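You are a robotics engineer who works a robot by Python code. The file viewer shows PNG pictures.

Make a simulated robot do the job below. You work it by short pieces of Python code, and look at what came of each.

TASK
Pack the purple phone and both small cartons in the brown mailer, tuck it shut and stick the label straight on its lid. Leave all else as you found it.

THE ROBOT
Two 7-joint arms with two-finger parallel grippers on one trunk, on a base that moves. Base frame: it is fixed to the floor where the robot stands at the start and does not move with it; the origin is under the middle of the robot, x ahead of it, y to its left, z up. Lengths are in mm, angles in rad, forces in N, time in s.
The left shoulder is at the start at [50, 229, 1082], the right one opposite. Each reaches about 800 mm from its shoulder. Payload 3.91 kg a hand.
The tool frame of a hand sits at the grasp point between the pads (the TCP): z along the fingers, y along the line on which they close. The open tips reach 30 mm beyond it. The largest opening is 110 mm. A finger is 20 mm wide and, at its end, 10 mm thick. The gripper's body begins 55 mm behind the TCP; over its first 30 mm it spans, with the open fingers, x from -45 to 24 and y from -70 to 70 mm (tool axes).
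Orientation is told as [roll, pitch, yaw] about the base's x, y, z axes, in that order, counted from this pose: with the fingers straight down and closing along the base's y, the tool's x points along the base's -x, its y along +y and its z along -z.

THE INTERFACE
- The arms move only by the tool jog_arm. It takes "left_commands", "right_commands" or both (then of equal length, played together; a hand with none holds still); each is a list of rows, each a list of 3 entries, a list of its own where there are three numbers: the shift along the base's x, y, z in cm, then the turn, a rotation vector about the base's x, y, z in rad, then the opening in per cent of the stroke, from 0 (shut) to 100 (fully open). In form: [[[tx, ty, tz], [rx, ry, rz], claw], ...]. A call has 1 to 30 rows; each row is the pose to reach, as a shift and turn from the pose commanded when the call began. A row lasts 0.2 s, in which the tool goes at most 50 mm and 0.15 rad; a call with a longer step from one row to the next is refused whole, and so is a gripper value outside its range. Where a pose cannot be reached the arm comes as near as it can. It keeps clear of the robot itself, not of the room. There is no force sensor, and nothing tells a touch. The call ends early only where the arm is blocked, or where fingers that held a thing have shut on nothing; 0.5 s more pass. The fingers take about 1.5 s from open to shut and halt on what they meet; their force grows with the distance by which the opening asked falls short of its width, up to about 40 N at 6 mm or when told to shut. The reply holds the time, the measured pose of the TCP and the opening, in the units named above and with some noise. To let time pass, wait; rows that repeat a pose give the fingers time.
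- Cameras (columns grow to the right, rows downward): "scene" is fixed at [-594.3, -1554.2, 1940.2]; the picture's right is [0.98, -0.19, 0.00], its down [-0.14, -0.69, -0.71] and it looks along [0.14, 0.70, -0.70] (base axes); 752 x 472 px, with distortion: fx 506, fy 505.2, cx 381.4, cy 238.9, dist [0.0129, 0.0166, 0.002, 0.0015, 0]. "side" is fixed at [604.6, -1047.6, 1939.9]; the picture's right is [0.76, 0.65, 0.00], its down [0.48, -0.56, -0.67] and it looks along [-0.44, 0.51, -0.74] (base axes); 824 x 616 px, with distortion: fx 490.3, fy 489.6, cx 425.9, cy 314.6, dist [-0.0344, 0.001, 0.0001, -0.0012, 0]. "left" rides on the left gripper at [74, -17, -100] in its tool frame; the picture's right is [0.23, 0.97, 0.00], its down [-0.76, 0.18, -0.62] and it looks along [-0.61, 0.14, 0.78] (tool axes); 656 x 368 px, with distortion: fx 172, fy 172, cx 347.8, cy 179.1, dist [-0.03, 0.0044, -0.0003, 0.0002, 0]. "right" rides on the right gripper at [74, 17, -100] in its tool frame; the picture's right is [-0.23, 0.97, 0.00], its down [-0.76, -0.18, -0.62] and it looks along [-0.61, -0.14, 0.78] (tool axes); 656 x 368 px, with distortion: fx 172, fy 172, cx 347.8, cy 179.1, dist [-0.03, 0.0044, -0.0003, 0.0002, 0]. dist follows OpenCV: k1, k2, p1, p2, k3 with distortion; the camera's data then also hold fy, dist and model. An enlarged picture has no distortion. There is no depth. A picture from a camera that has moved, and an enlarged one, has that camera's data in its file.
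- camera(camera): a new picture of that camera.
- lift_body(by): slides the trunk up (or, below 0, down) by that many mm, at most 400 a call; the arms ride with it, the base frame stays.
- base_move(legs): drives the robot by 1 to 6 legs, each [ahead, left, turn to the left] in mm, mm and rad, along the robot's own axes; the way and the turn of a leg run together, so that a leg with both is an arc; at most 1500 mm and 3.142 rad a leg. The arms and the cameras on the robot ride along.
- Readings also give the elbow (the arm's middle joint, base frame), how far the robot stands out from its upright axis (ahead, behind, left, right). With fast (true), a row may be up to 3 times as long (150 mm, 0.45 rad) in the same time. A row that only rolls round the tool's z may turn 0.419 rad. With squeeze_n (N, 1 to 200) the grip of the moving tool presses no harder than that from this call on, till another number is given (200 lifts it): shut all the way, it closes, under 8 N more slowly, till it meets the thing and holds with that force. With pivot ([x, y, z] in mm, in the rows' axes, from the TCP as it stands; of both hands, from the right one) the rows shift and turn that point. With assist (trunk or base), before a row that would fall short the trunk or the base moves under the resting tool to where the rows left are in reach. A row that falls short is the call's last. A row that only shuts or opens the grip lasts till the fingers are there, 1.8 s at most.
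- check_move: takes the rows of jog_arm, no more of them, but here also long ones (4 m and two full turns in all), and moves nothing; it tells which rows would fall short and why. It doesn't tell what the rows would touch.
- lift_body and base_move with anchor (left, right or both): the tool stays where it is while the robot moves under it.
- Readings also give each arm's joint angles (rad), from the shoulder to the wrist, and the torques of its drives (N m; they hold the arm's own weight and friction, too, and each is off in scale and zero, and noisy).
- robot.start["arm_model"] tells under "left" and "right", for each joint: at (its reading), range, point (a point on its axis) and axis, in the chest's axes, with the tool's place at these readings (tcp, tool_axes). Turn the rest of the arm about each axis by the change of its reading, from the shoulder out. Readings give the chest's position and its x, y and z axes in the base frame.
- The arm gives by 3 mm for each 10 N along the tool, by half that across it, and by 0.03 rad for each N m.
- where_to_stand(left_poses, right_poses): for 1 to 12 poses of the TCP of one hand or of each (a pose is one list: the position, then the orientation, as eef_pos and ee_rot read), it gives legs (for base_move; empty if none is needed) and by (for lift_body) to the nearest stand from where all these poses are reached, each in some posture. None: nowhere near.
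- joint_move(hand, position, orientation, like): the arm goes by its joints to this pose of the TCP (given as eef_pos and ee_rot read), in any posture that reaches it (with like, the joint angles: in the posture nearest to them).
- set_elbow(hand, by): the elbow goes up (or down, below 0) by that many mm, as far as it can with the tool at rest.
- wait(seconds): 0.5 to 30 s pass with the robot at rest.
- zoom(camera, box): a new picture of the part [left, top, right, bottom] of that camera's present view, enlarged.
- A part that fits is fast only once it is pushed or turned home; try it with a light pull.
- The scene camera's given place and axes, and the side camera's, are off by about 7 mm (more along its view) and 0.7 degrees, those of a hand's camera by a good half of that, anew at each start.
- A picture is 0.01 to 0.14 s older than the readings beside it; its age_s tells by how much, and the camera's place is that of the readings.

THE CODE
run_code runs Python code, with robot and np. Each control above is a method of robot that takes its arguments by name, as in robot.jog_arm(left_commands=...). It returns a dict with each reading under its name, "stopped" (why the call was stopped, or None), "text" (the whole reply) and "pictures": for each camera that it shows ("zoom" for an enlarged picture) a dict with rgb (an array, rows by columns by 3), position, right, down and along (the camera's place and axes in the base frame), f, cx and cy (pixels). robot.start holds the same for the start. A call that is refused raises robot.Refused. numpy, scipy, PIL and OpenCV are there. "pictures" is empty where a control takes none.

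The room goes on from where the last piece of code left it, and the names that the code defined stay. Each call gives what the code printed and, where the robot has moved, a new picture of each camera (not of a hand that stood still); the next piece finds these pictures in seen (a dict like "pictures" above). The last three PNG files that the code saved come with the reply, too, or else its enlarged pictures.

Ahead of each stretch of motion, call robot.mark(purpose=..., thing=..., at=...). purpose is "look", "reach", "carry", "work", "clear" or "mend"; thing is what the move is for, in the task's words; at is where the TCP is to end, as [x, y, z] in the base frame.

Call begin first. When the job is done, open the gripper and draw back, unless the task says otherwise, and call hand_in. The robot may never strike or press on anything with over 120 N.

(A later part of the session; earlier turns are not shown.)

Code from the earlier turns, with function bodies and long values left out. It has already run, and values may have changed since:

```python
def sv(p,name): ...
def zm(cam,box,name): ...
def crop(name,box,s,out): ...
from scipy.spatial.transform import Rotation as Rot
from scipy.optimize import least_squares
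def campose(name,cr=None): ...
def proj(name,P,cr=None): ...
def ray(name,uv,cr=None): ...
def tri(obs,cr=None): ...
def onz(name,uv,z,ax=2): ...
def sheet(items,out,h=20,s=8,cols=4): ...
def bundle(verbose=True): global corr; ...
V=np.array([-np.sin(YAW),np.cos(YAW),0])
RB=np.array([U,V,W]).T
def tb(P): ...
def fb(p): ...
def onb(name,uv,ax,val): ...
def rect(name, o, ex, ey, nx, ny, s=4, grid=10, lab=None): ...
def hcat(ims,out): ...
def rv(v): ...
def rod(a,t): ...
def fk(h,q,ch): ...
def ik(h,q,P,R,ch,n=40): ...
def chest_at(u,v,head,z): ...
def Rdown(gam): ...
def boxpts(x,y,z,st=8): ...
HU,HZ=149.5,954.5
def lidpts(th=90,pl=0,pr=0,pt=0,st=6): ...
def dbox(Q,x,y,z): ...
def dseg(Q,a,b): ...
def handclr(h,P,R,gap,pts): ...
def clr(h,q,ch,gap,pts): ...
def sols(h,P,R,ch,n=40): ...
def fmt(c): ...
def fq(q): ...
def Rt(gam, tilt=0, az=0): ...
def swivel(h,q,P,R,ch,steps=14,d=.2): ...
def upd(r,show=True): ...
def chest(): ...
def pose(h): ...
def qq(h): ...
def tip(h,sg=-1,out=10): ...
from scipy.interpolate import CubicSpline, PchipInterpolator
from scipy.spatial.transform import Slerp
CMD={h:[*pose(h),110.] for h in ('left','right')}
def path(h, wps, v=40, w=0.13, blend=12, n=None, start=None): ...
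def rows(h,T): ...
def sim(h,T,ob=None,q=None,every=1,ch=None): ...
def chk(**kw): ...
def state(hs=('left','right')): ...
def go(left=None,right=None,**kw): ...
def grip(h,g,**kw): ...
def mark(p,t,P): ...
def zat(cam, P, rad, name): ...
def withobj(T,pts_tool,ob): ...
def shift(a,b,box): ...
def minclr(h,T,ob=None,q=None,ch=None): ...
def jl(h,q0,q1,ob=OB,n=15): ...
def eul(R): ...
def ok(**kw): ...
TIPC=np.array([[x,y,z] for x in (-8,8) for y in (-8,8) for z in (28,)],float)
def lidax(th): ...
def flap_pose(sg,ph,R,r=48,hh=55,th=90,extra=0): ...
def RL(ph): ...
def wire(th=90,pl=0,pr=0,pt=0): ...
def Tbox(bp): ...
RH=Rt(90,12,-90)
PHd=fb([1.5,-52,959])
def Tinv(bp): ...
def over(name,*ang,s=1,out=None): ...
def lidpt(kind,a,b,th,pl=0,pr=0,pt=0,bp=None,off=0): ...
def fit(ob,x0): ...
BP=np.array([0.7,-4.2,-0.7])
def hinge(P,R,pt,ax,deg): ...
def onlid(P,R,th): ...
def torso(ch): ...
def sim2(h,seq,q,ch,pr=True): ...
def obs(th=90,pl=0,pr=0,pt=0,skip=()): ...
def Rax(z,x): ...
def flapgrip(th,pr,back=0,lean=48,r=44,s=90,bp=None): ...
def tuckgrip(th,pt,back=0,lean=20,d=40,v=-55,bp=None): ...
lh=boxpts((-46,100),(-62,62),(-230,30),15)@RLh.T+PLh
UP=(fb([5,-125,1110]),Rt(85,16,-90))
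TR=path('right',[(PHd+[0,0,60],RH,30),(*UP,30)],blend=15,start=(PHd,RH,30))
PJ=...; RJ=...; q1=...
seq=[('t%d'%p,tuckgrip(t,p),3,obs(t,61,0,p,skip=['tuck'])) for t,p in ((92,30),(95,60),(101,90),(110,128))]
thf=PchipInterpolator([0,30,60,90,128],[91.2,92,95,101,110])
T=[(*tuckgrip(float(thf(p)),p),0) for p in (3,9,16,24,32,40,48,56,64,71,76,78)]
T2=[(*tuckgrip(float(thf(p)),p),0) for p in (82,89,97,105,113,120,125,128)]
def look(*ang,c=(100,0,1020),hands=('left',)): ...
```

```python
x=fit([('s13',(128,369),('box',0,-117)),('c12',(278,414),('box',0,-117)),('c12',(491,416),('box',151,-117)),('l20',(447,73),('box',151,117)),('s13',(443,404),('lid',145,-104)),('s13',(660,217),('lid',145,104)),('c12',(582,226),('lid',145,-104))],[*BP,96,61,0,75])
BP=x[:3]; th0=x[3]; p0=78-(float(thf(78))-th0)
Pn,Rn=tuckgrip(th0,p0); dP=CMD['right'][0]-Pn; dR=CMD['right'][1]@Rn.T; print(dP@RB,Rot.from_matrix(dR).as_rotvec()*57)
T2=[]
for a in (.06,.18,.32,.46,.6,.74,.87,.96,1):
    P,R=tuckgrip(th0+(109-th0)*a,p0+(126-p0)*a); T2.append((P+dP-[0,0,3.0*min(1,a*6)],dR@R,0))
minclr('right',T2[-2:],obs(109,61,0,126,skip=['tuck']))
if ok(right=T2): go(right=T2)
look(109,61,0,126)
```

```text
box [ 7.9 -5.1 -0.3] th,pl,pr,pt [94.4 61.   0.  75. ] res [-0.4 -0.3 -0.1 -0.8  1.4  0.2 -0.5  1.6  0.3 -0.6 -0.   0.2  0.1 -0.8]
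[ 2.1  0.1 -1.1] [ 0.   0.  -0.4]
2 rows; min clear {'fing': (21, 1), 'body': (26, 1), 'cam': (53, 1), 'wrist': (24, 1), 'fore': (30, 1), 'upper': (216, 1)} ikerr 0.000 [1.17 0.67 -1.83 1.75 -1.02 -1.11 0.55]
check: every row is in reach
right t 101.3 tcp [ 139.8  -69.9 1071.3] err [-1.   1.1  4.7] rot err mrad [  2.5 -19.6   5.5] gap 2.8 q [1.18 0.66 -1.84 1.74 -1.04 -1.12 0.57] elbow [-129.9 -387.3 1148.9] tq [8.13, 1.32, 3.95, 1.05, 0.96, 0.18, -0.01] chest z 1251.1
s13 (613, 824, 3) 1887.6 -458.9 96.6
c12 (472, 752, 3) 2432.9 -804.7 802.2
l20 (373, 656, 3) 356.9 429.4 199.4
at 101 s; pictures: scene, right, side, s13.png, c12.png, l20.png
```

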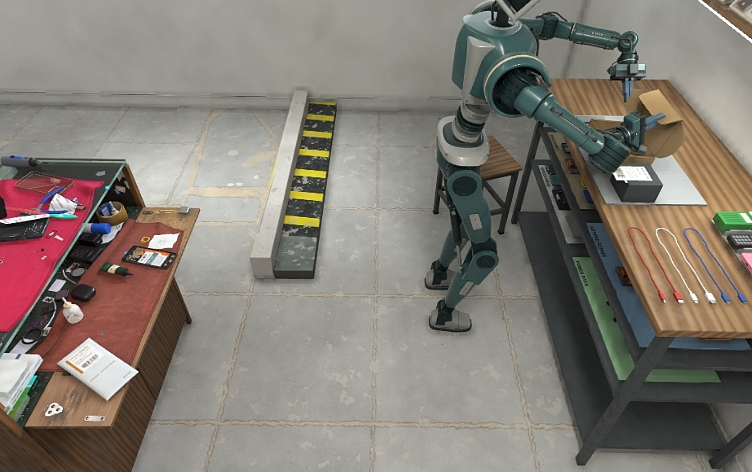

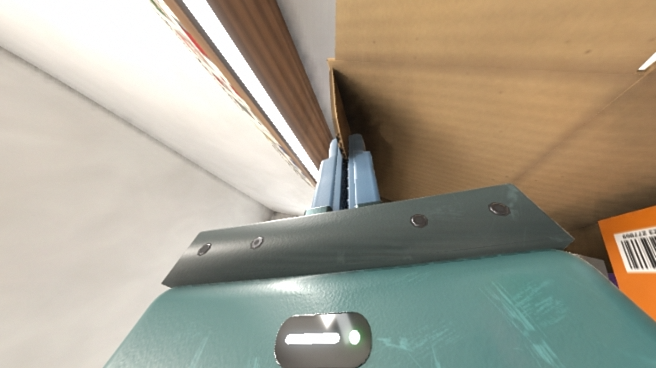

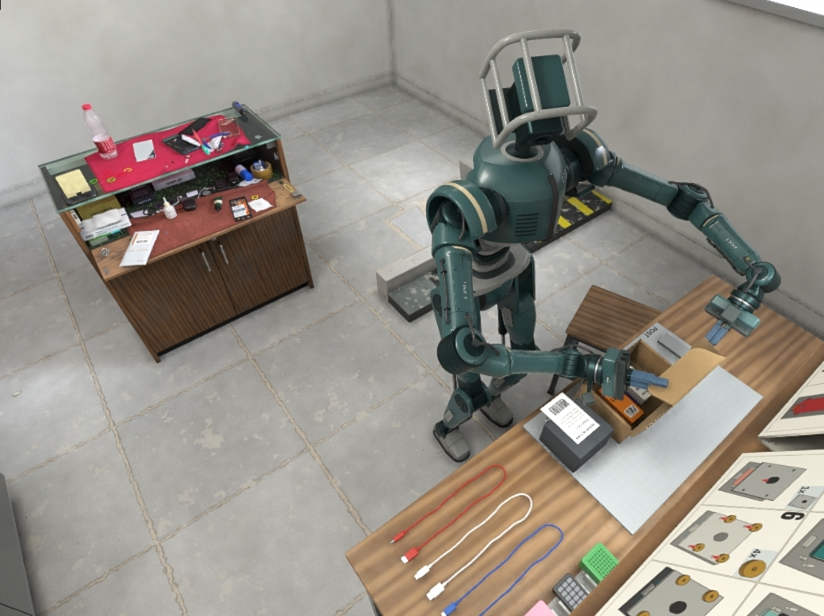

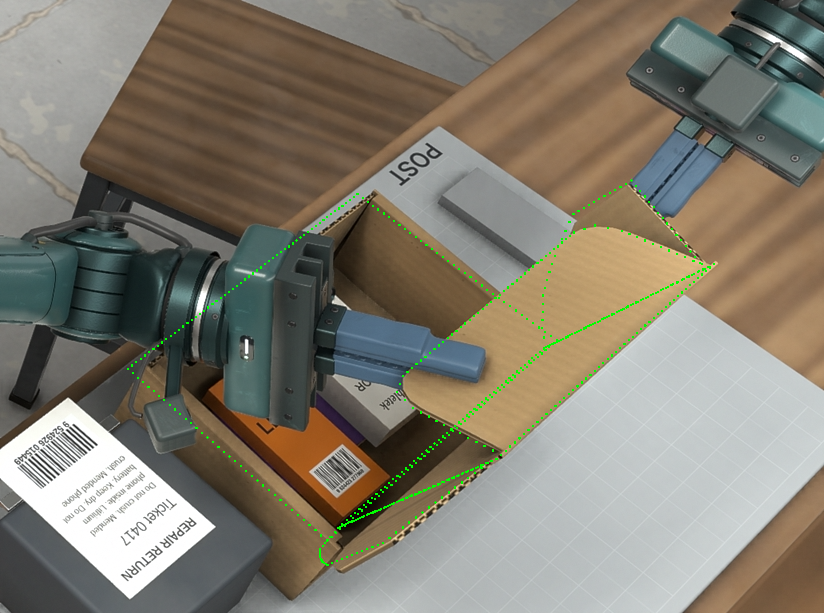

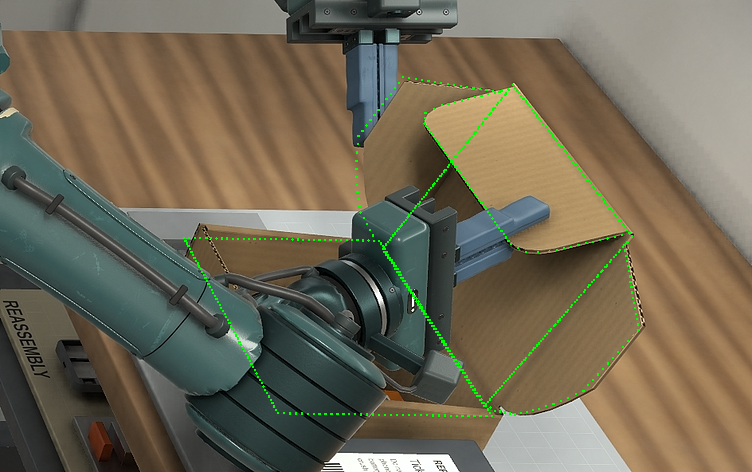

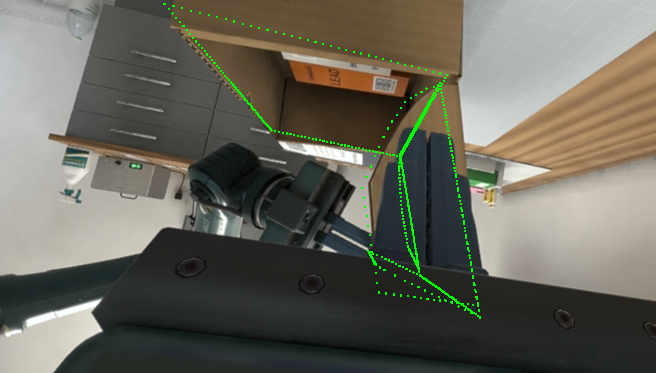

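```python
T3=[]
for th,p,dz in ((108,124.5,2.5),(105,119,2),(101,112,2),(97,103,2),(94,93,2),(92,84,2),(91,76,2),(90,70,2),(90,67,2)):
    P,R=tuckgrip(th,p); T3.append((P+dP-[0,0,dz],dR@R,0))
for (P,R,g),(th,p) in zip(T3,((108,124.5),(105,119),(101,112),(97,103))): print(fmt(handclr('right',P,R,3,obs(th,61,0,p,skip=['tuck']))))
if ok(right=T3): go(right=T3)
look(90,61,0,67)
```

```text
fing:21 body:28 cam:56 wrist:27
fing:24 body:37 cam:64 wrist:41
fing:27 body:47 cam:74 wrist:57
fing:31 body:60 cam:87 wrist:76
check: every row is in reach
right t 103.5 tcp [  94.3  -70.2 1123.8] err [-2.   0.5  1.7] rot err mrad [ -2.5 -15.1   4.4] gap 2.8 q [1.54 0.82 -1.75 2.18 0.20 -1.01 0.09] elbow [-142.2 -420.2 1242.3] tq [9.12, 1.15, 6.27, 0.41, 0.03, -0.31, -0.05] chest z 1251.0
s13 (613, 824, 3) 1887.6 -458.9 96.6
c12 (472, 752, 3) 2432.9 -804.7 802.2
l20 (373, 656, 3) 356.9 429.4 199.4
at 103 s; pictures: scene, right, side, s13.png, c12.png, l20.png
```

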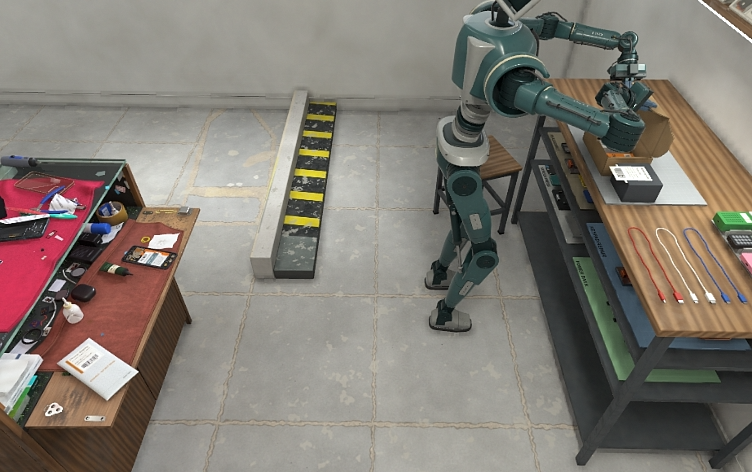

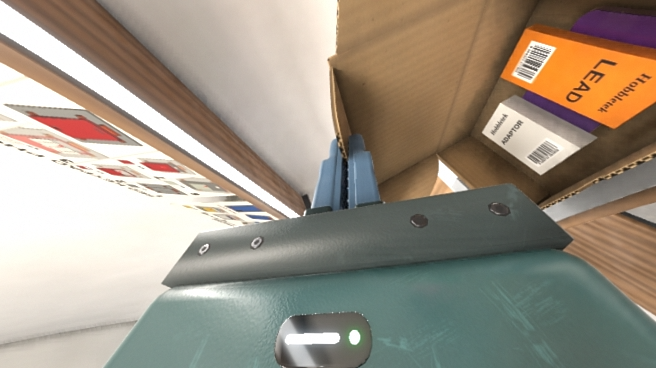

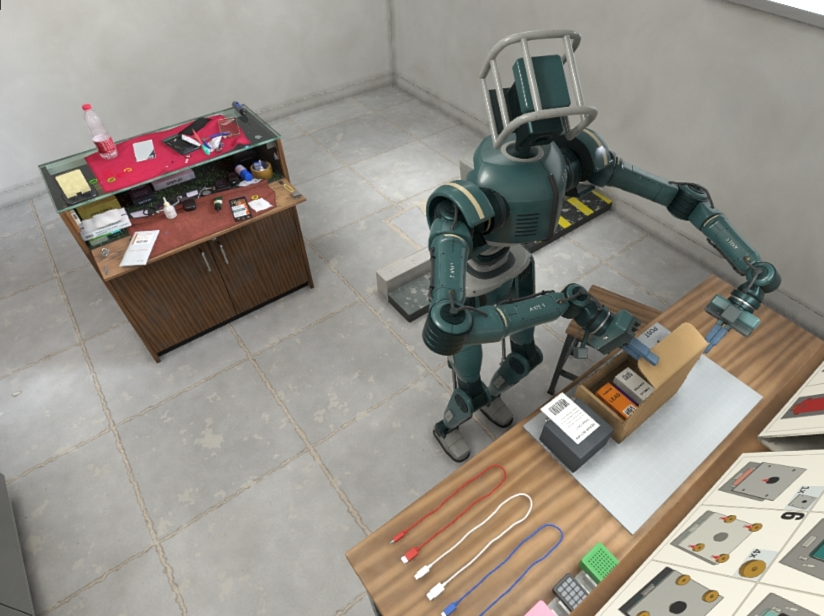

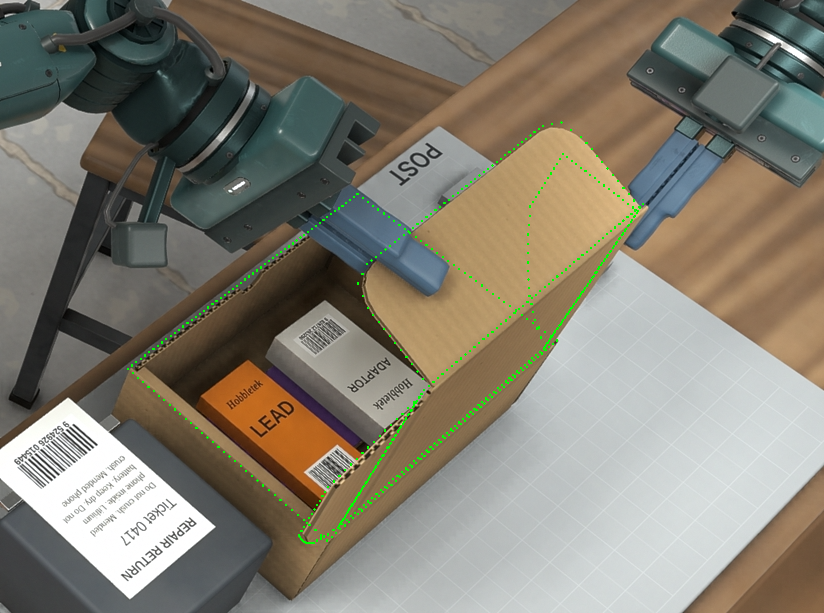

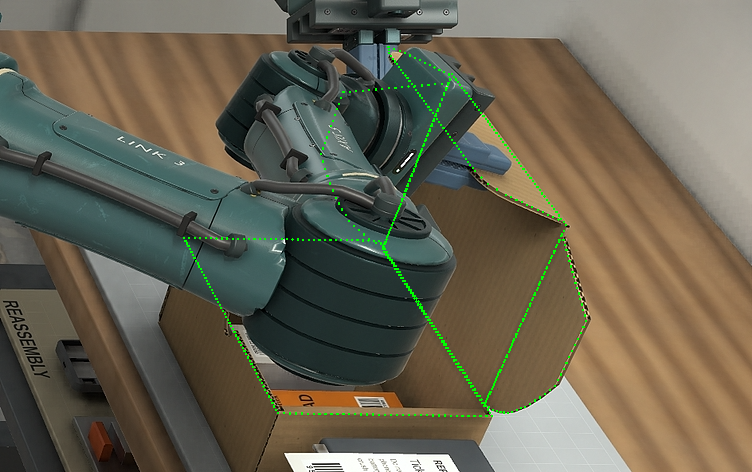

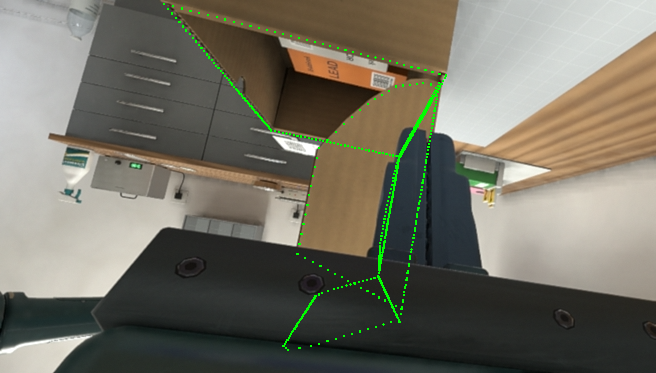

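```python
P,R=CMD['right'][:2]
T=path('right',[(P-V*62-R[:,2]*22,R,30),(fb([122,-208,1122]),Slerp([0,1],Rot.from_matrix([R,flapgrip(91,0)[1]]))(.6).as_matrix(),30),(*flapgrip(91,0,48),30)],blend=14,start=(P,R,30))
sim('right',T,obs(91,61,0,62))
if ok(right=T) and minclr('right',T[3:],obs(91,61,0,62))>8:
    mark('clear','mailer tuck flap',T[2][0]); grip('right',30)
    mark('reach','mailer right side flap',flapgrip(91,0)[0]); go(right=T)
    look(91,61,0,60,hands=('right',))
```

```text
0 [  90.4  -92.2 1124.6] [1.55 0.90 -1.76 2.21 0.22 -0.97 0.08]  [-160. -439. 1244.] fing:4 body:56 cam:113 wrist:82 fore:150 upper:327
1 [  81.3 -126.3 1128.4] [1.57 1.03 -1.78 2.26 0.23 -0.89 0.04]  [-192. -466. 1248.] fing:5 body:76 cam:145 wrist:102 fore:170 upper:353
2 [  81.9 -146.7 1129.3] [1.63 1.11 -1.79 2.25 0.38 -0.78 -0.03]  [-212. -479. 1255.] fing:21 body:83 cam:162 wrist:112 fore:179 upper:370
3 [  88.7 -157.4 1128.1] [1.70 1.13 -1.83 2.18 0.62 -0.66 -0.16]  [-220. -483. 1266.] fing:31 body:84 cam:168 wrist:113 fore:179 upper:378
4 [  95.8 -168.2 1126.8] [1.79 1.14 -1.90 2.10 0.93 -0.57 -0.36]  [-224. -484. 1277.] fing:41 body:88 cam:167 wrist:117 fore:182 upper:385
5 [ 102.7 -178.7 1125.5] [1.87 1.13 -1.97 2.01 1.29 -0.53 -0.62]  [-224. -483. 1288.] fing:48 body:93 cam:168 wrist:123 fore:187 upper:389
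6 [ 109.8 -189.5 1124.2] [1.89 1.12 -1.98 1.91 1.65 -0.55 -0.91]  [-222. -481. 1291.] fing:45 body:99 cam:170 wrist:131 fore:194 upper:390
7 [ 116.7 -200.  1122.9] [1.86 1.10 -1.94 1.79 1.93 -0.65 -1.12]  [-216. -478. 1289.] fing:42 body:108 cam:172 wrist:140 fore:203 upper:386
8 [ 124.3 -207.8 1120.2] [1.82 1.07 -1.89 1.66 2.12 -0.76 -1.26]  [-205. -472. 1286.] fing:39 body:115 cam:173 wrist:149 fore:210 upper:380
9 [ 132.7 -209.4 1114.6] [1.77 1.01 -1.86 1.53 2.26 -0.88 -1.35]  [-190. -462. 1282.] fing:33 body:117 cam:169 wrist:142 fore:210 upper:369
10 [ 141.5 -210.6 1108.6] [1.72 0.94 -1.83 1.38 2.38 -1.01 -1.41]  [-172. -448. 1276.] fing:27 body:110 cam:164 wrist:135 fore:203 upper:356
11 [ 150.  -211.7 1102.7] [1.68 0.86 -1.81 1.21 2.47 -1.14 -1.45]  [-153. -432. 1270.] fing:23 body:105 cam:161 wrist:130 fore:198 upper:339
12 [ 156.1 -212.6 1098.4] [1.65 0.80 -1.80 1.08 2.53 -1.25 -1.47]  [-139. -417. 1264.] fing:22 body:102 cam:159 wrist:127 fore:195 upper:324
13 [ 158.7 -212.9 1096.7] [1.63 0.77 -1.80 1.02 2.55 -1.30 -1.48]  [-133. -410. 1261.] fing:22 body:101 cam:158 wrist:126 fore:194 upper:317
check: every row is in reach
11 rows; min clear {'fing': (22, 9), 'body': (84, 0), 'cam': (158, 10), 'wrist': (113, 0), 'fore': (179, 0), 'upper': (317, 10)} ikerr 0.000 [1.63 0.77 -1.79 1.02 2.55 -1.30 -1.48]
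right t 104.2 tcp [  96.5  -70.9 1122. ] err [ 0.2 -0.2 -0.1] rot err mrad [-2.9  2.4  2.6] gap 30.7 q [1.55 0.82 -1.75 2.17 0.22 -1.00 0.09] elbow [-143.4 -422.8 1239.5] tq [12.61, 0.81, 9.38, 0.67, -0.94, -0.08, -0.14] chest z 1250.7
right t 107.5 tcp [ 158.3 -212.7 1096.7] err [-0.4  0.2  0. ] rot err mrad [-0.5  2.   2.5] gap 30.7 q [1.59 0.78 -1.72 1.02 2.49 -1.32 -1.46] elbow [-133.8 -411.9 1253.3] tq [15.8, 0.3, 7.93, 0.02, 1.1, -0.14, -0.06] chest z 1250.8
s13 (613, 824, 3) 1887.6 -458.9 96.6
c12 (472, 752, 3) 2432.9 -804.7 802.2
r20 (373, 656, 3) 379.9 235.0 291.5
at 107 s; pictures: scene, right, side, s13.png, c12.png, r20.png
```

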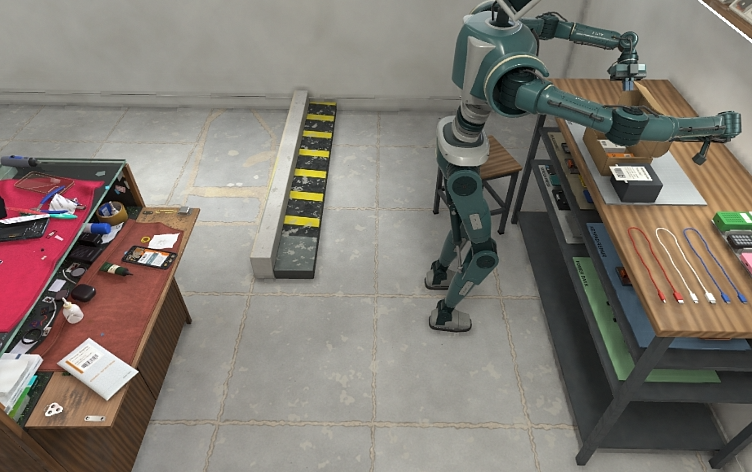

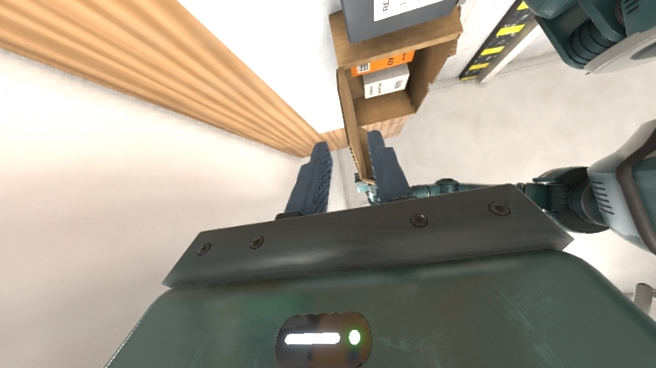

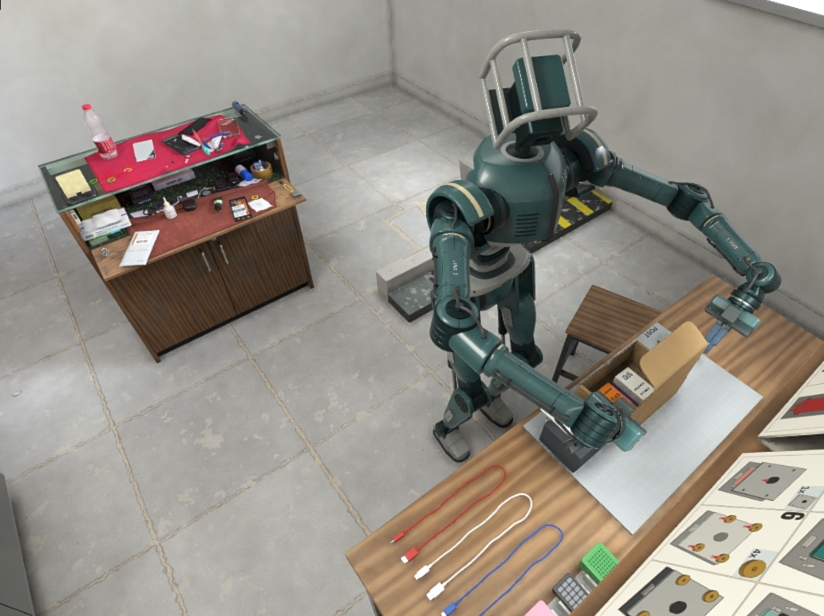

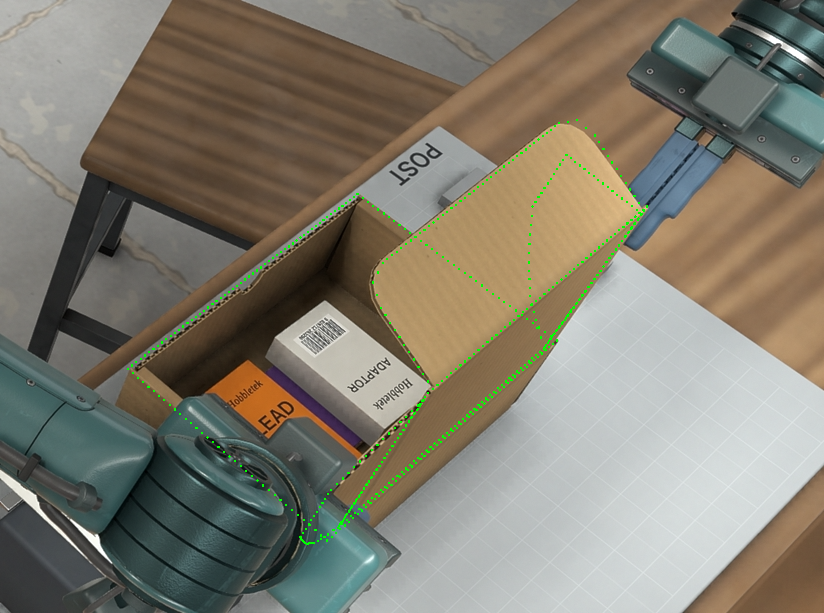

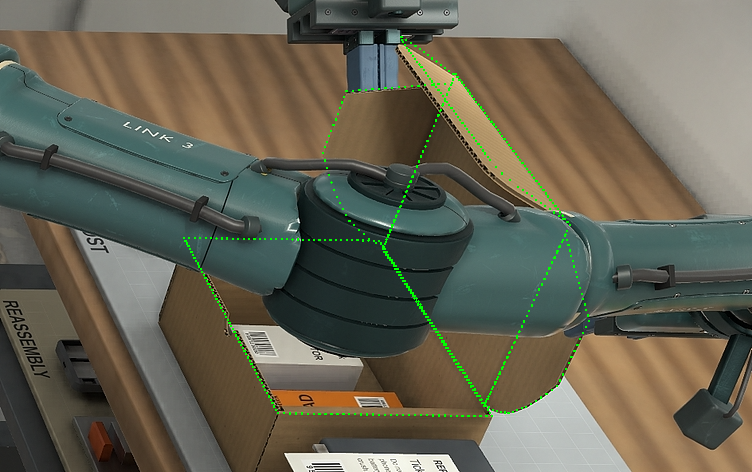

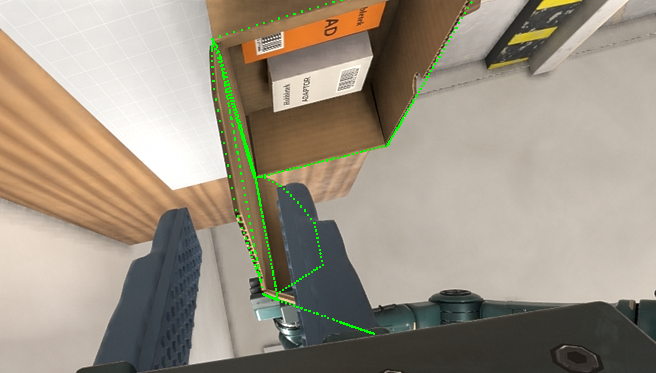

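```python
BP=np.array([7.7,-5.3,-0.3]); RLf=RL(120)
def lflap(th,p,r=42,s=98,extra=0): return Tbox(BP)(flap_pose(1,p,RLf,r=r,hh=s,th=th,extra=extra),RLf)
TR0=path('right',[(*flapgrip(90.5,0),22)],n=4); TL0=path('left',[(*lflap(90.5,40),0)],n=4)
A=[.025,.08,.15,.225,.30,.375,.45,.525,.60,.675,.75,.825,.895,.95,.985,1]
TR1=[];TL1=[]
for a in A:
    th=90.5-12.5*a*a; TR1.append((*flapgrip(th,97*a),0)); TL1.append((*lflap(th,40+59*a),0))
print(max(Rot.from_matrix(a[1]@b[1].T).magnitude() for a,b in zip(TR1,TR1[1:])))
minclr('right',TR0,obs(90.5,61,0,61)); minclr('left',TL0,obs(90.5,61,0,61))
sim2('right',[('f',flapgrip(t,p),3,obs(t,90,p,61,skip=['fr'])) for t,p in ((90,0),(89,30),(85,60),(78,97),(62,97),(48,93))],qq('right'),chest())
sim2('left',[('f',lflap(t,p),0,obs(t,p,90,61,skip=['fl'])) for t,p in ((90,61),(78,99),(62,99),(48,95))],qq('left'),chest())
if ok(left=TL0+TL1,right=TR0+TR1):
    go(left=TL0,right=TR0); grip('right',0,squeeze_n=25)
    mark('work','mailer side flaps',TR1[-1][0]); go(left=TL1,right=TR1)
    look(78,97,95,61,hands=('right',))
```

```text
0.12955814493361148
4 rows; min clear {'fing': (11, 3), 'body': (53, 3), 'cam': (114, 3), 'wrist': (78, 3), 'fore': (146, 3), 'upper': (294, 3)} ikerr 0.000 [1.54 0.74 -1.72 1.08 2.48 -1.20 -1.45]
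4 rows; min clear {'fing': (15, 3), 'body': (70, 0), 'cam': (147, 3), 'wrist': (107, 1), 'fore': (170, 0), 'upper': (333, 0)} ikerr 0.000 [1.34 0.65 -1.31 1.21 -1.08 1.23 2.00]
f [ 156. -177. 1065.] [1.54 0.75 -1.72 1.09 2.48 -1.19 -1.45]  el [-129. -404. 1240.] fing:37 body:89 cam:114 wrist:121 fore:184 upper:296 torso 288
f [ 121. -168. 1064.] [1.74 1.00 -1.99 1.70 2.14 -0.53 -0.70]  el [-186. -460. 1273.] fing:37 body:64 cam:103 wrist:99 fore:156 upper:363 torso 298
f [  90. -144. 1059.] [1.71 1.01 -2.00 2.10 0.60 -0.65 1.13]  el [-188. -461. 1268.] fing:37 body:35 cam:94 wrist:71 fore:130 upper:361 torso 226
f [  69. -103. 1048.] [1.45 0.64 -1.83 2.15 0.26 -1.56 1.84]  el [-112. -376. 1213.] fing:36 body:21 cam:86 wrist:55 fore:116 upper:256 torso 161
f [  47. -102. 1021.] [1.32 0.59 -2.00 2.15 -0.20 -1.71 2.02]  el [-112. -364. 1176.] fing:36 body:20 cam:65 wrist:55 fore:113 upper:219 torso 120
f [  34. -107.  992.] [1.23 0.54 -2.18 2.03 -0.56 -1.80 2.12]  el [-116. -353. 1148.] fing:25 body:22 cam:63 wrist:56 fore:108 upper:194 torso 122
f [ 127.  150. 1072.] [1.33 0.68 -1.32 1.31 -1.10 1.19 2.06]  el [-139.  432. 1197.] fing:31 body:68 cam:173 wrist:103 fore:163 upper:359 torso 278
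f [  95.  123. 1061.] [1.31 0.72 -1.35 1.49 -1.15 1.09 2.17]  el [-147.  440. 1191.] fing:26 body:45 cam:146 wrist:78 fore:140 upper:350 torso 278
f [  73.  123. 1041.] [1.26 0.77 -1.37 1.58 -1.18 1.03 2.19]  el [-160.  452. 1183.] fing:22 body:48 cam:144 wrist:78 fore:142 upper:345 torso 276
f [  60.  125. 1019.] [1.22 0.80 -1.39 1.62 -1.20 0.98 2.18]  el [-169.  458. 1175.] fing:21 body:49 cam:145 wrist:78 fore:142 upper:346 torso 273
check: every row is in reach
left t 108.8 tcp [ 141.6  159.6 1070.9] err [ 0.2  0.1 -1.5] rot err mrad [ 2.4  1.5 -3.3] gap 0.3 q [1.34 0.66 -1.31 1.22 -1.08 1.23 2.00] elbow [-134.4  421.6 1197. ] tq [14.58, -0.39, 6.91, -0.68, 0.68, -0.48, -0.17] chest z 1250.8
right t 108.8 tcp [ 158.3 -176.  1063.5] err [ 1.   1.3 -1.1] rot err mrad [1.3 3.3 1.8] gap 21.3 q [1.52 0.74 -1.70 1.07 2.46 -1.21 -1.44] elbow [-125.9 -402.4 1236.7] tq [16.35, 0.8, 8.55, 0.21, 0.99, -0.1, -0.1] chest z 1250.8
right t 110.3 tcp [ 158.2 -176.2 1063.5] err [ 0.9  1.2 -1.1] rot err mrad [ 3.2 -4.7 -0.1] gap 2.4 q [1.52 0.75 -1.70 1.09 2.46 -1.19 -1.44] elbow [-127.7 -405.6 1237. ] tq [15.53, 0.56, 8.2, 0.3, 1.03, -0.48, -0.06] chest z 1250.8
left t 114.2 tcp [  92.7  123.1 1060.6] err [-1.9  0.5 -0.6] rot err mrad [ 2.4  1.5 -3.3] gap 0.3 q [1.31 0.72 -1.35 1.49 -1.15 1.09 2.17] elbow [-149.1  438.2 1191.3] tq [13.15, 0.49, 7.33, -0.48, 0.67, -0.68, -0.12] chest z 1250.4
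right t 114.2 tcp [  68.5 -103.9 1048.6] err [-0.9 -1.4  0.1] rot err mrad [-2.9 -0.4 -5.3] gap 2.4 q [1.47 0.63 -1.85 2.15 0.28 -1.56 1.86] elbow [-108.6 -376.5 1218.2] tq [10.98, -0.19, 8.24, 1.31, -0.8, 0.18, -0.05] chest z 1250.4
s13 (613, 824, 3) 1887.6 -458.9 96.6
c12 (472, 752, 3) 2432.9 -804.7 802.2
r20 (373, 656, 3) 187.2 303.0 206.2
at 114 s; pictures: scene, right, left, side, s13.png, c12.png, r20.png
```

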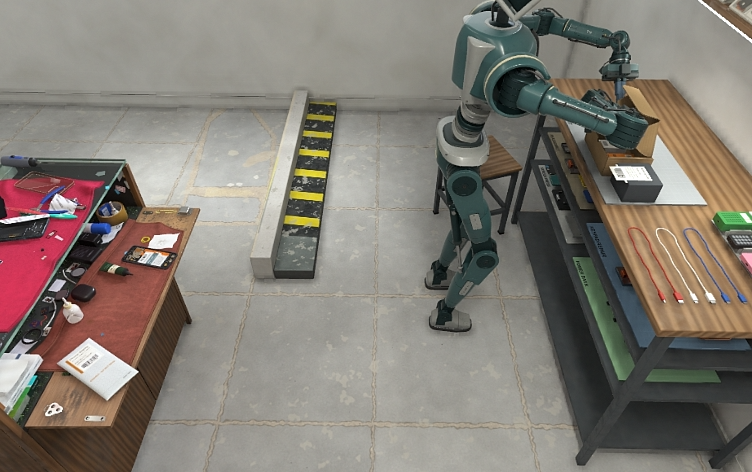

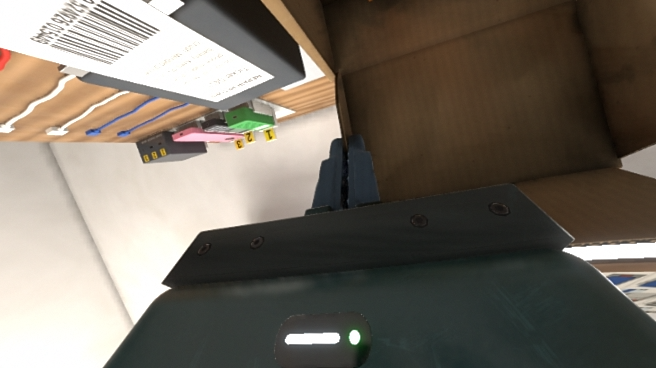

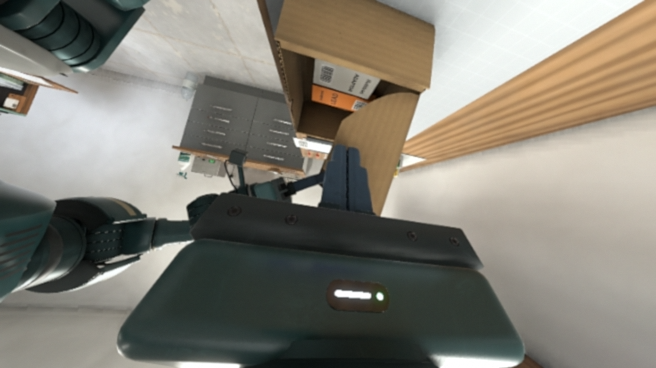

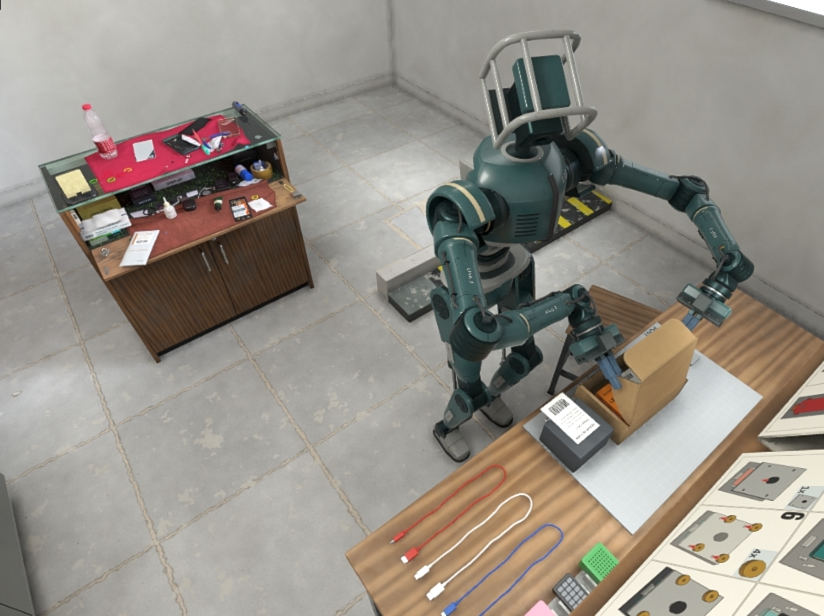

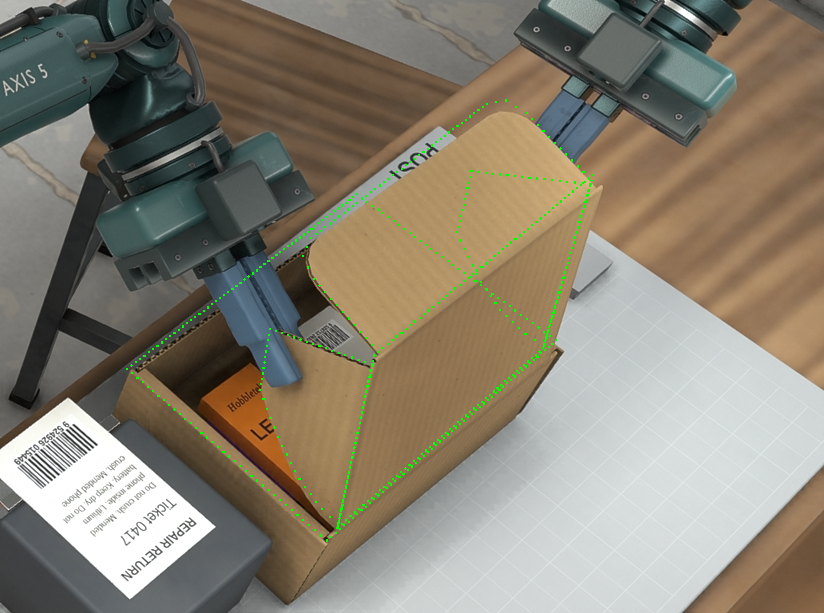

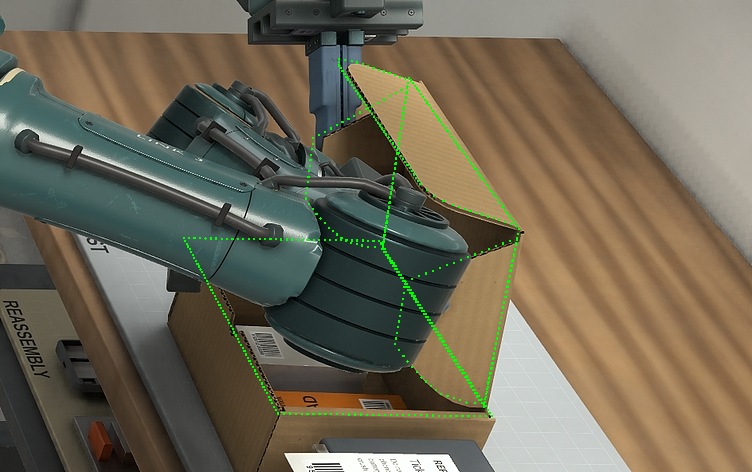

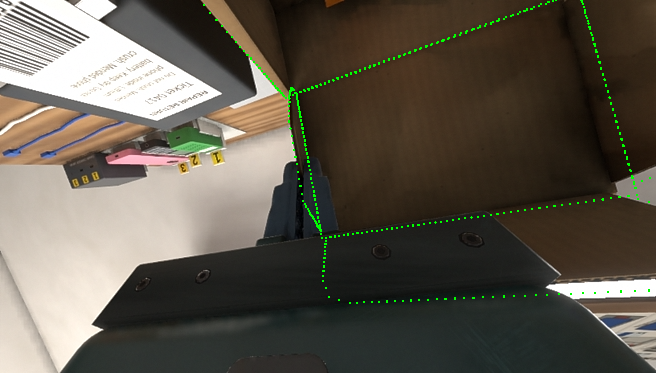

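```python
x=fit([('s13',(130,371),('box',0,-117)),('c12',(280,415),('box',0,-117)),('c12',(494,419),('box',151,-117)),('s13',(564,351),('box',151,117)),('s13',(376,362),('lid',145,-105)),('s13',(601,187),('lid',145,105)),('c12',(522,232),('lid',145,-105)),('c12',(420,81),('lid',145,105)),('s13',(272,329),('fr',66,113))],[*BP,78,97,95,61])
BP=x[:3]
Pl,Rl=Tinv(BP)(*pose('left'))
s=least_squares(lambda y: flap_pose(1,y[0],Rl,r=y[1],hh=y[2],th=x[3])-Pl,[95,42,98]); print('left contact phi,r,s',s.x)
Pr,Rr=Tinv(BP)(*pose('right')); Pn,Rn=flapgrip(x[3],95,bp=[0,0,0]); print('right',(Pr-Pn)@RB,Rot.from_matrix(Rr@Rn.T).as_rotvec()@RB*57.3)
zat('left',fb([120,105,990]),70,'l20'); over('l20',x[3],s.x[0],95,61)
```

```text
box [12.4 -5.2 -1.8] th,pl,pr,pt [77.9 97.  96.1 61. ] res [-0.6 -0.6  0.  -1.7  2.5  0.5 -0.5  0.4 -2.7 -1.6  0.3 -1.8  1.2 -0.8
  0.2 -1.1  0.6  2.5]
left contact phi,r,s [93.6 52.  99.4]
right [-2.7  2.3  0.3] [ 0.3  0.  -0.8]
l20 (373, 656, 3) 416.4 245.6 356.4
at 114 s; pictures: l20.png
```

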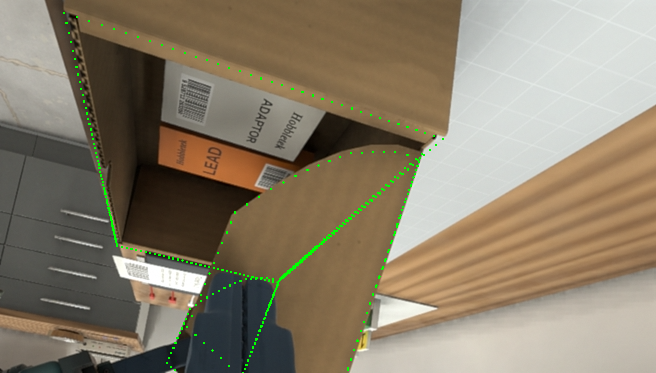

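```python
BP=np.array([11.8,-5.2,-1.7])
def lidturn(P,R,d):
    return Tbox(BP)(*hinge(*Tinv(BP)(P,R),[HU-.7,0,HZ-.5],[0,1,0],d))
TR=[];TL=[]
for a in (.05,.16,.3,.45,.6,.75,.88,.97,1):
    TR.append((*lidturn(*CMD['right'][:2],-30*a),0))
    TL.append((lidturn(CMD['left'][0]-V*2*min(1,a*5),RLf,-30*a)[0],RLf,0))
minclr('right',TR[-1:],obs(48,95,95,61,skip=['fr'])); minclr('left',TL[-1:],obs(48,95,95,61,skip=['fl']))
if ok(left=TL,right=TR):
    mark('work','mailer lid',TR[-1][0]); go(left=TL,right=TR)
    look(48,95,95,61,c=(90,0,990),hands=('left',))
```

```text
1 rows; min clear {'fing': (24, 0), 'body': (23, 0), 'cam': (63, 0), 'wrist': (57, 0), 'fore': (104, 0), 'upper': (182, 0)} ikerr 0.000 [1.22 0.49 -2.16 2.01 -0.51 -1.86 2.15]
1 rows; min clear {'fing': (29, 0), 'body': (44, 0), 'cam': (143, 0), 'wrist': (75, 0), 'fore': (138, 0), 'upper': (352, 0)} ikerr 0.000 [1.20 0.81 -1.39 1.66 -1.22 0.95 2.21]
check: every row is in reach
left t 116.3 tcp [  49.9  121.4 1011.9] err [-0.5 -0.5 -0.1] rot err mrad [4.3 1.6 1.5] gap 0.3 q [1.20 0.81 -1.40 1.67 -1.23 0.95 2.21] elbow [-172.2  462.7 1170.6] tq [12.24, 0.69, 7.3, 0.34, 0.59, -0.64, -0.11] chest z 1250.3
right t 116.3 tcp [  35.6 -102.   991.8] err [ 1.6 -0.6  0.1] rot err mrad [ 0.6 -6.2 -2.9] gap 2.4 q [1.16 0.52 -2.08 2.00 -0.57 -1.83 2.09] elbow [-119.  -344.5 1129.7] tq [8.87, 0.1, 5.24, 2.49, -0.63, -0.08, -0.04] chest z 1250.3
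s13 (613, 824, 3) 1933.0 -447.2 71.4
c12 (472, 752, 3) 2459.5 -789.1 772.1
l20 (373, 656, 3) 312.2 309.2 191.2
at 116 s; pictures: scene, right, left, side, s13.png, c12.png, l20.png
```

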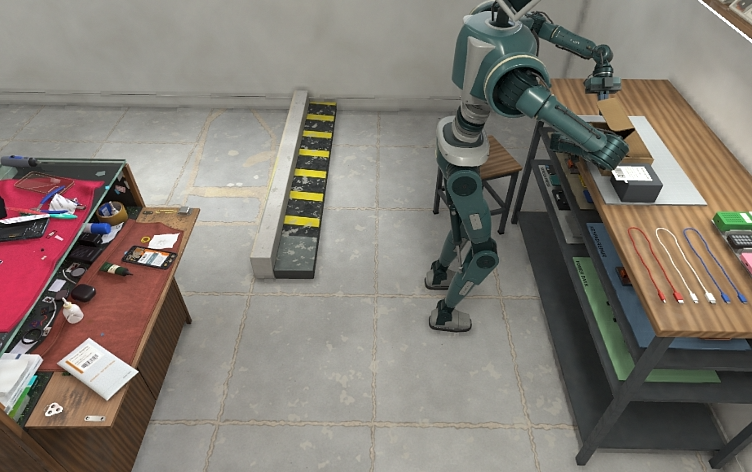

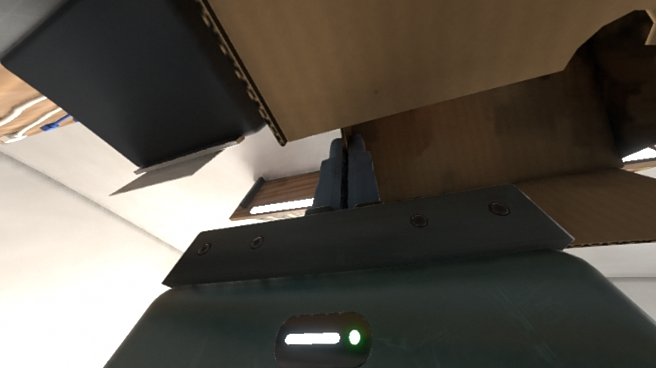

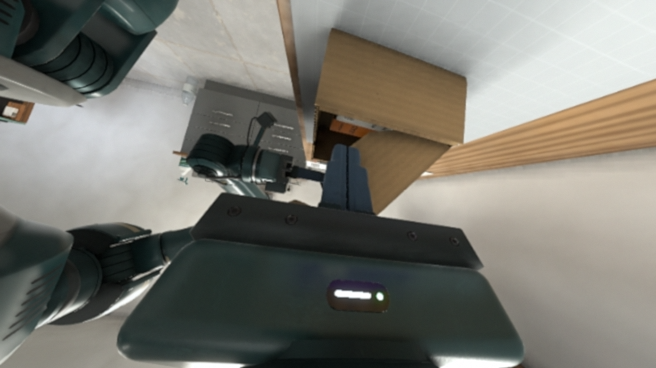

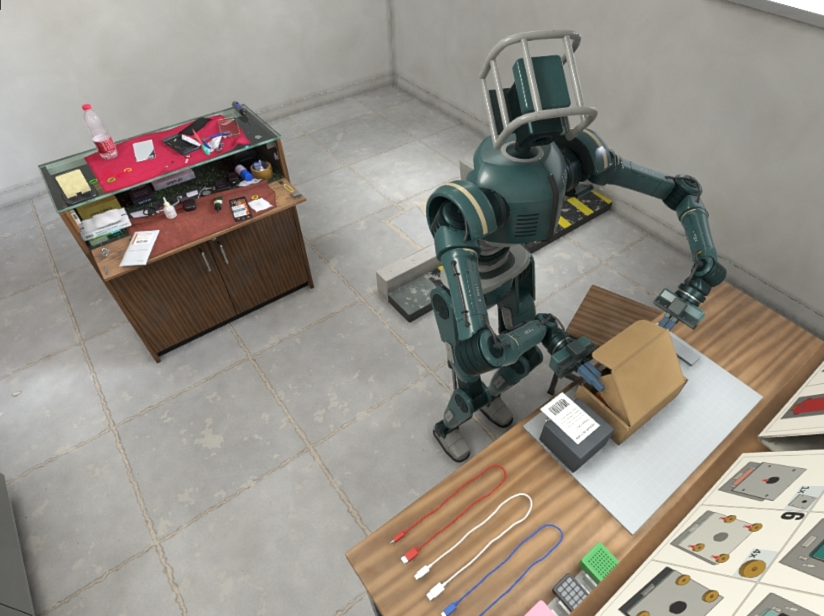

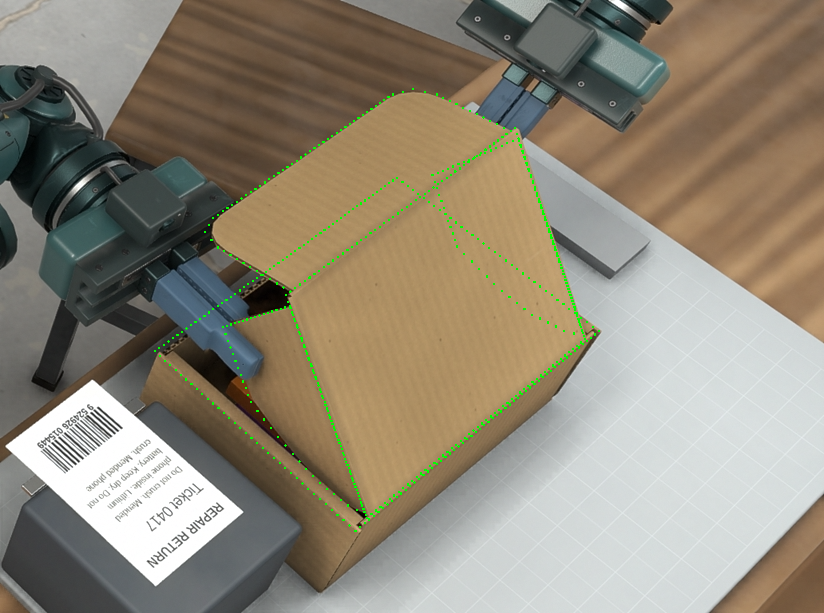

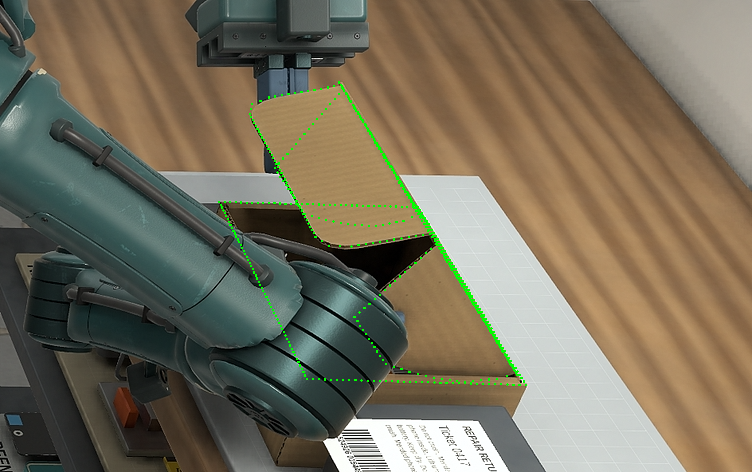

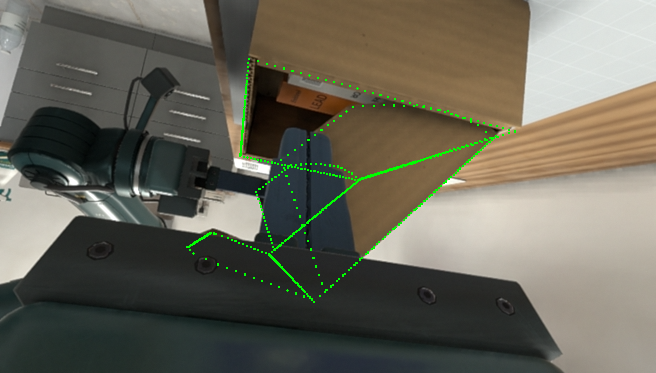

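```python
x=fit([('s13',(158,355),('box',0,-117)),('s13',(360,532),('box',151,-117)),('c12',(526,384),('box',151,-117)),('s13',(600,332),('box',151,117)),('s13',(292,294),('lid',145,-105)),('s13',(517,129),('lid',145,105)),('c12',(435,235),('lid',145,-105)),('c12',(219,202),('box',0,117))],[*BP,48,95,95,61])
BP=x[:3]; th0=x[3]
def touch(C,N,R,extra=0):
    ext=-((TIPC-[0,0,28])@R.T@N).min()+2+1.5+extra
    # put the touching corner (not the tip's middle) over C
    Q=(TIPC-[0,0,28])@R.T; w=np.exp(-(Q@N)/2.); k=(Q*w[:,None]).sum(0)/w.sum(); k-=N*(k@N)
    return C-k+N*ext-R[:,2]*28,R
def lid_pose(th,s=124,v=55,R=None,extra=0):
    C=lidpt('lid',s,v,th); return touch(C,lidpt('lid',s,v,th,off=1)-C,RLd if R is None else R,extra)
def tuck_pose(th,pt,d=54,v=-35,R=None,extra=0):
    C=lidpt('tuck',d,v,th,pt=pt); return touch(C,lidpt('tuck',d,v,th,pt=pt,off=1)-C,RRt if R is None else R,extra)
RLd=Rt(84,38,84); RRt=Rax([np.cos(.45),np.sin(.45),-.55],[0,0,-1])
P=CMD['left'][0]
TL=path('left',[(P+V*16+[0,0,4],RLf,0),(lid_pose(th0,v=122,extra=14)[0],Rt(88,41,88),0),(*lid_pose(th0,v=60,extra=13),0),(*lid_pose(th0,extra=0),0)],blend=8,v=25)
sim('left',TL,obs(th0,90,95,61))
if ok(left=TL):
    mark('reach','mailer lid',TL[-1][0]); go(left=TL)
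    look(th0,90,95,61,c=(90,0,990),hands=('left',))
```

```text
box [12.8 -4.7 -1.3] th,pl,pr,pt [48.3 95.  95.  61. ] res [-0.4 -2.1 -0.2 -0.3  1.5 -0.2  0.7 -1.7 -1.6  2.5  0.6 -1.1  0.6  0.6
  0.3 -0.5]
0 [  51.8  133.3 1016.6] [1.21 0.83 -1.38 1.66 -1.20 0.98 2.18]  [-177.  466. 1175.] fing:5 body:55 cam:152 wrist:86 fore:149 upper:356
1 [  63.7  135.  1032.9] [1.25 0.81 -1.37 1.61 -1.18 1.04 2.17]  [-168.  461. 1182.] fing:8 body:63 cam:153 wrist:92 fore:157 upper:352
2 [  78.4  131.9 1051.6] [1.30 0.76 -1.36 1.55 -1.17 1.10 2.17]  [-156.  450. 1190.] fing:5 body:70 cam:149 wrist:98 fore:165 upper:344
3 [  93.1  128.7 1070.2] [1.35 0.71 -1.36 1.47 -1.16 1.17 2.16]  [-143.  438. 1200.] fing:6 body:81 cam:149 wrist:109 fore:176 upper:336
4 [ 104.   120.5 1084.3] [1.39 0.65 -1.36 1.40 -1.15 1.22 2.16]  [-131.  424. 1208.] fing:17 body:86 cam:146 wrist:115 fore:182 upper:326
5 [ 104.2   98.1 1085.2] [1.41 0.59 -1.37 1.38 -1.17 1.22 2.18]  [-120.  408. 1211.] fing:14 body:73 cam:127 wrist:103 fore:170 upper:312
6 [ 103.    74.5 1084.7] [1.42 0.53 -1.39 1.36 -1.19 1.23 2.20]  [-110.  391. 1213.] fing:13 body:59 cam:107 wrist:92 fore:158 upper:297
7 [  97.7   62.5 1080.1] [1.42 0.51 -1.40 1.38 -1.20 1.21 2.22]  [-107.  386. 1212.] fing:7 body:50 cam:94 wrist:83 fore:148 upper:292
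8 [  93.1   59.4 1076.2] [1.41 0.51 -1.40 1.40 -1.21 1.20 2.23]  [-108.  387. 1210.] fing:2 body:45 cam:88 wrist:77 fore:142 upper:292
check: every row is in reach
left t 118.6 tcp [  92.4   59.9 1075.6] err [-0.7  0.5 -0.6] rot err mrad [2.3 0.6 0.9] gap 0.1 q [1.41 0.52 -1.40 1.40 -1.22 1.20 2.23] elbow [-110.3  388.3 1206.4] tq [13.57, -2.17, 6.72, 0.04, 0.93, -0.11, -0.1] chest z 1250.3
s13 (613, 824, 3) 1933.0 -447.2 71.4
c12 (472, 752, 3) 2459.5 -789.1 772.1
l20 (373, 656, 3) 247.0 324.8 273.7
at 119 s; pictures: scene, right, left, side, s13.png, c12.png, l20.png
```

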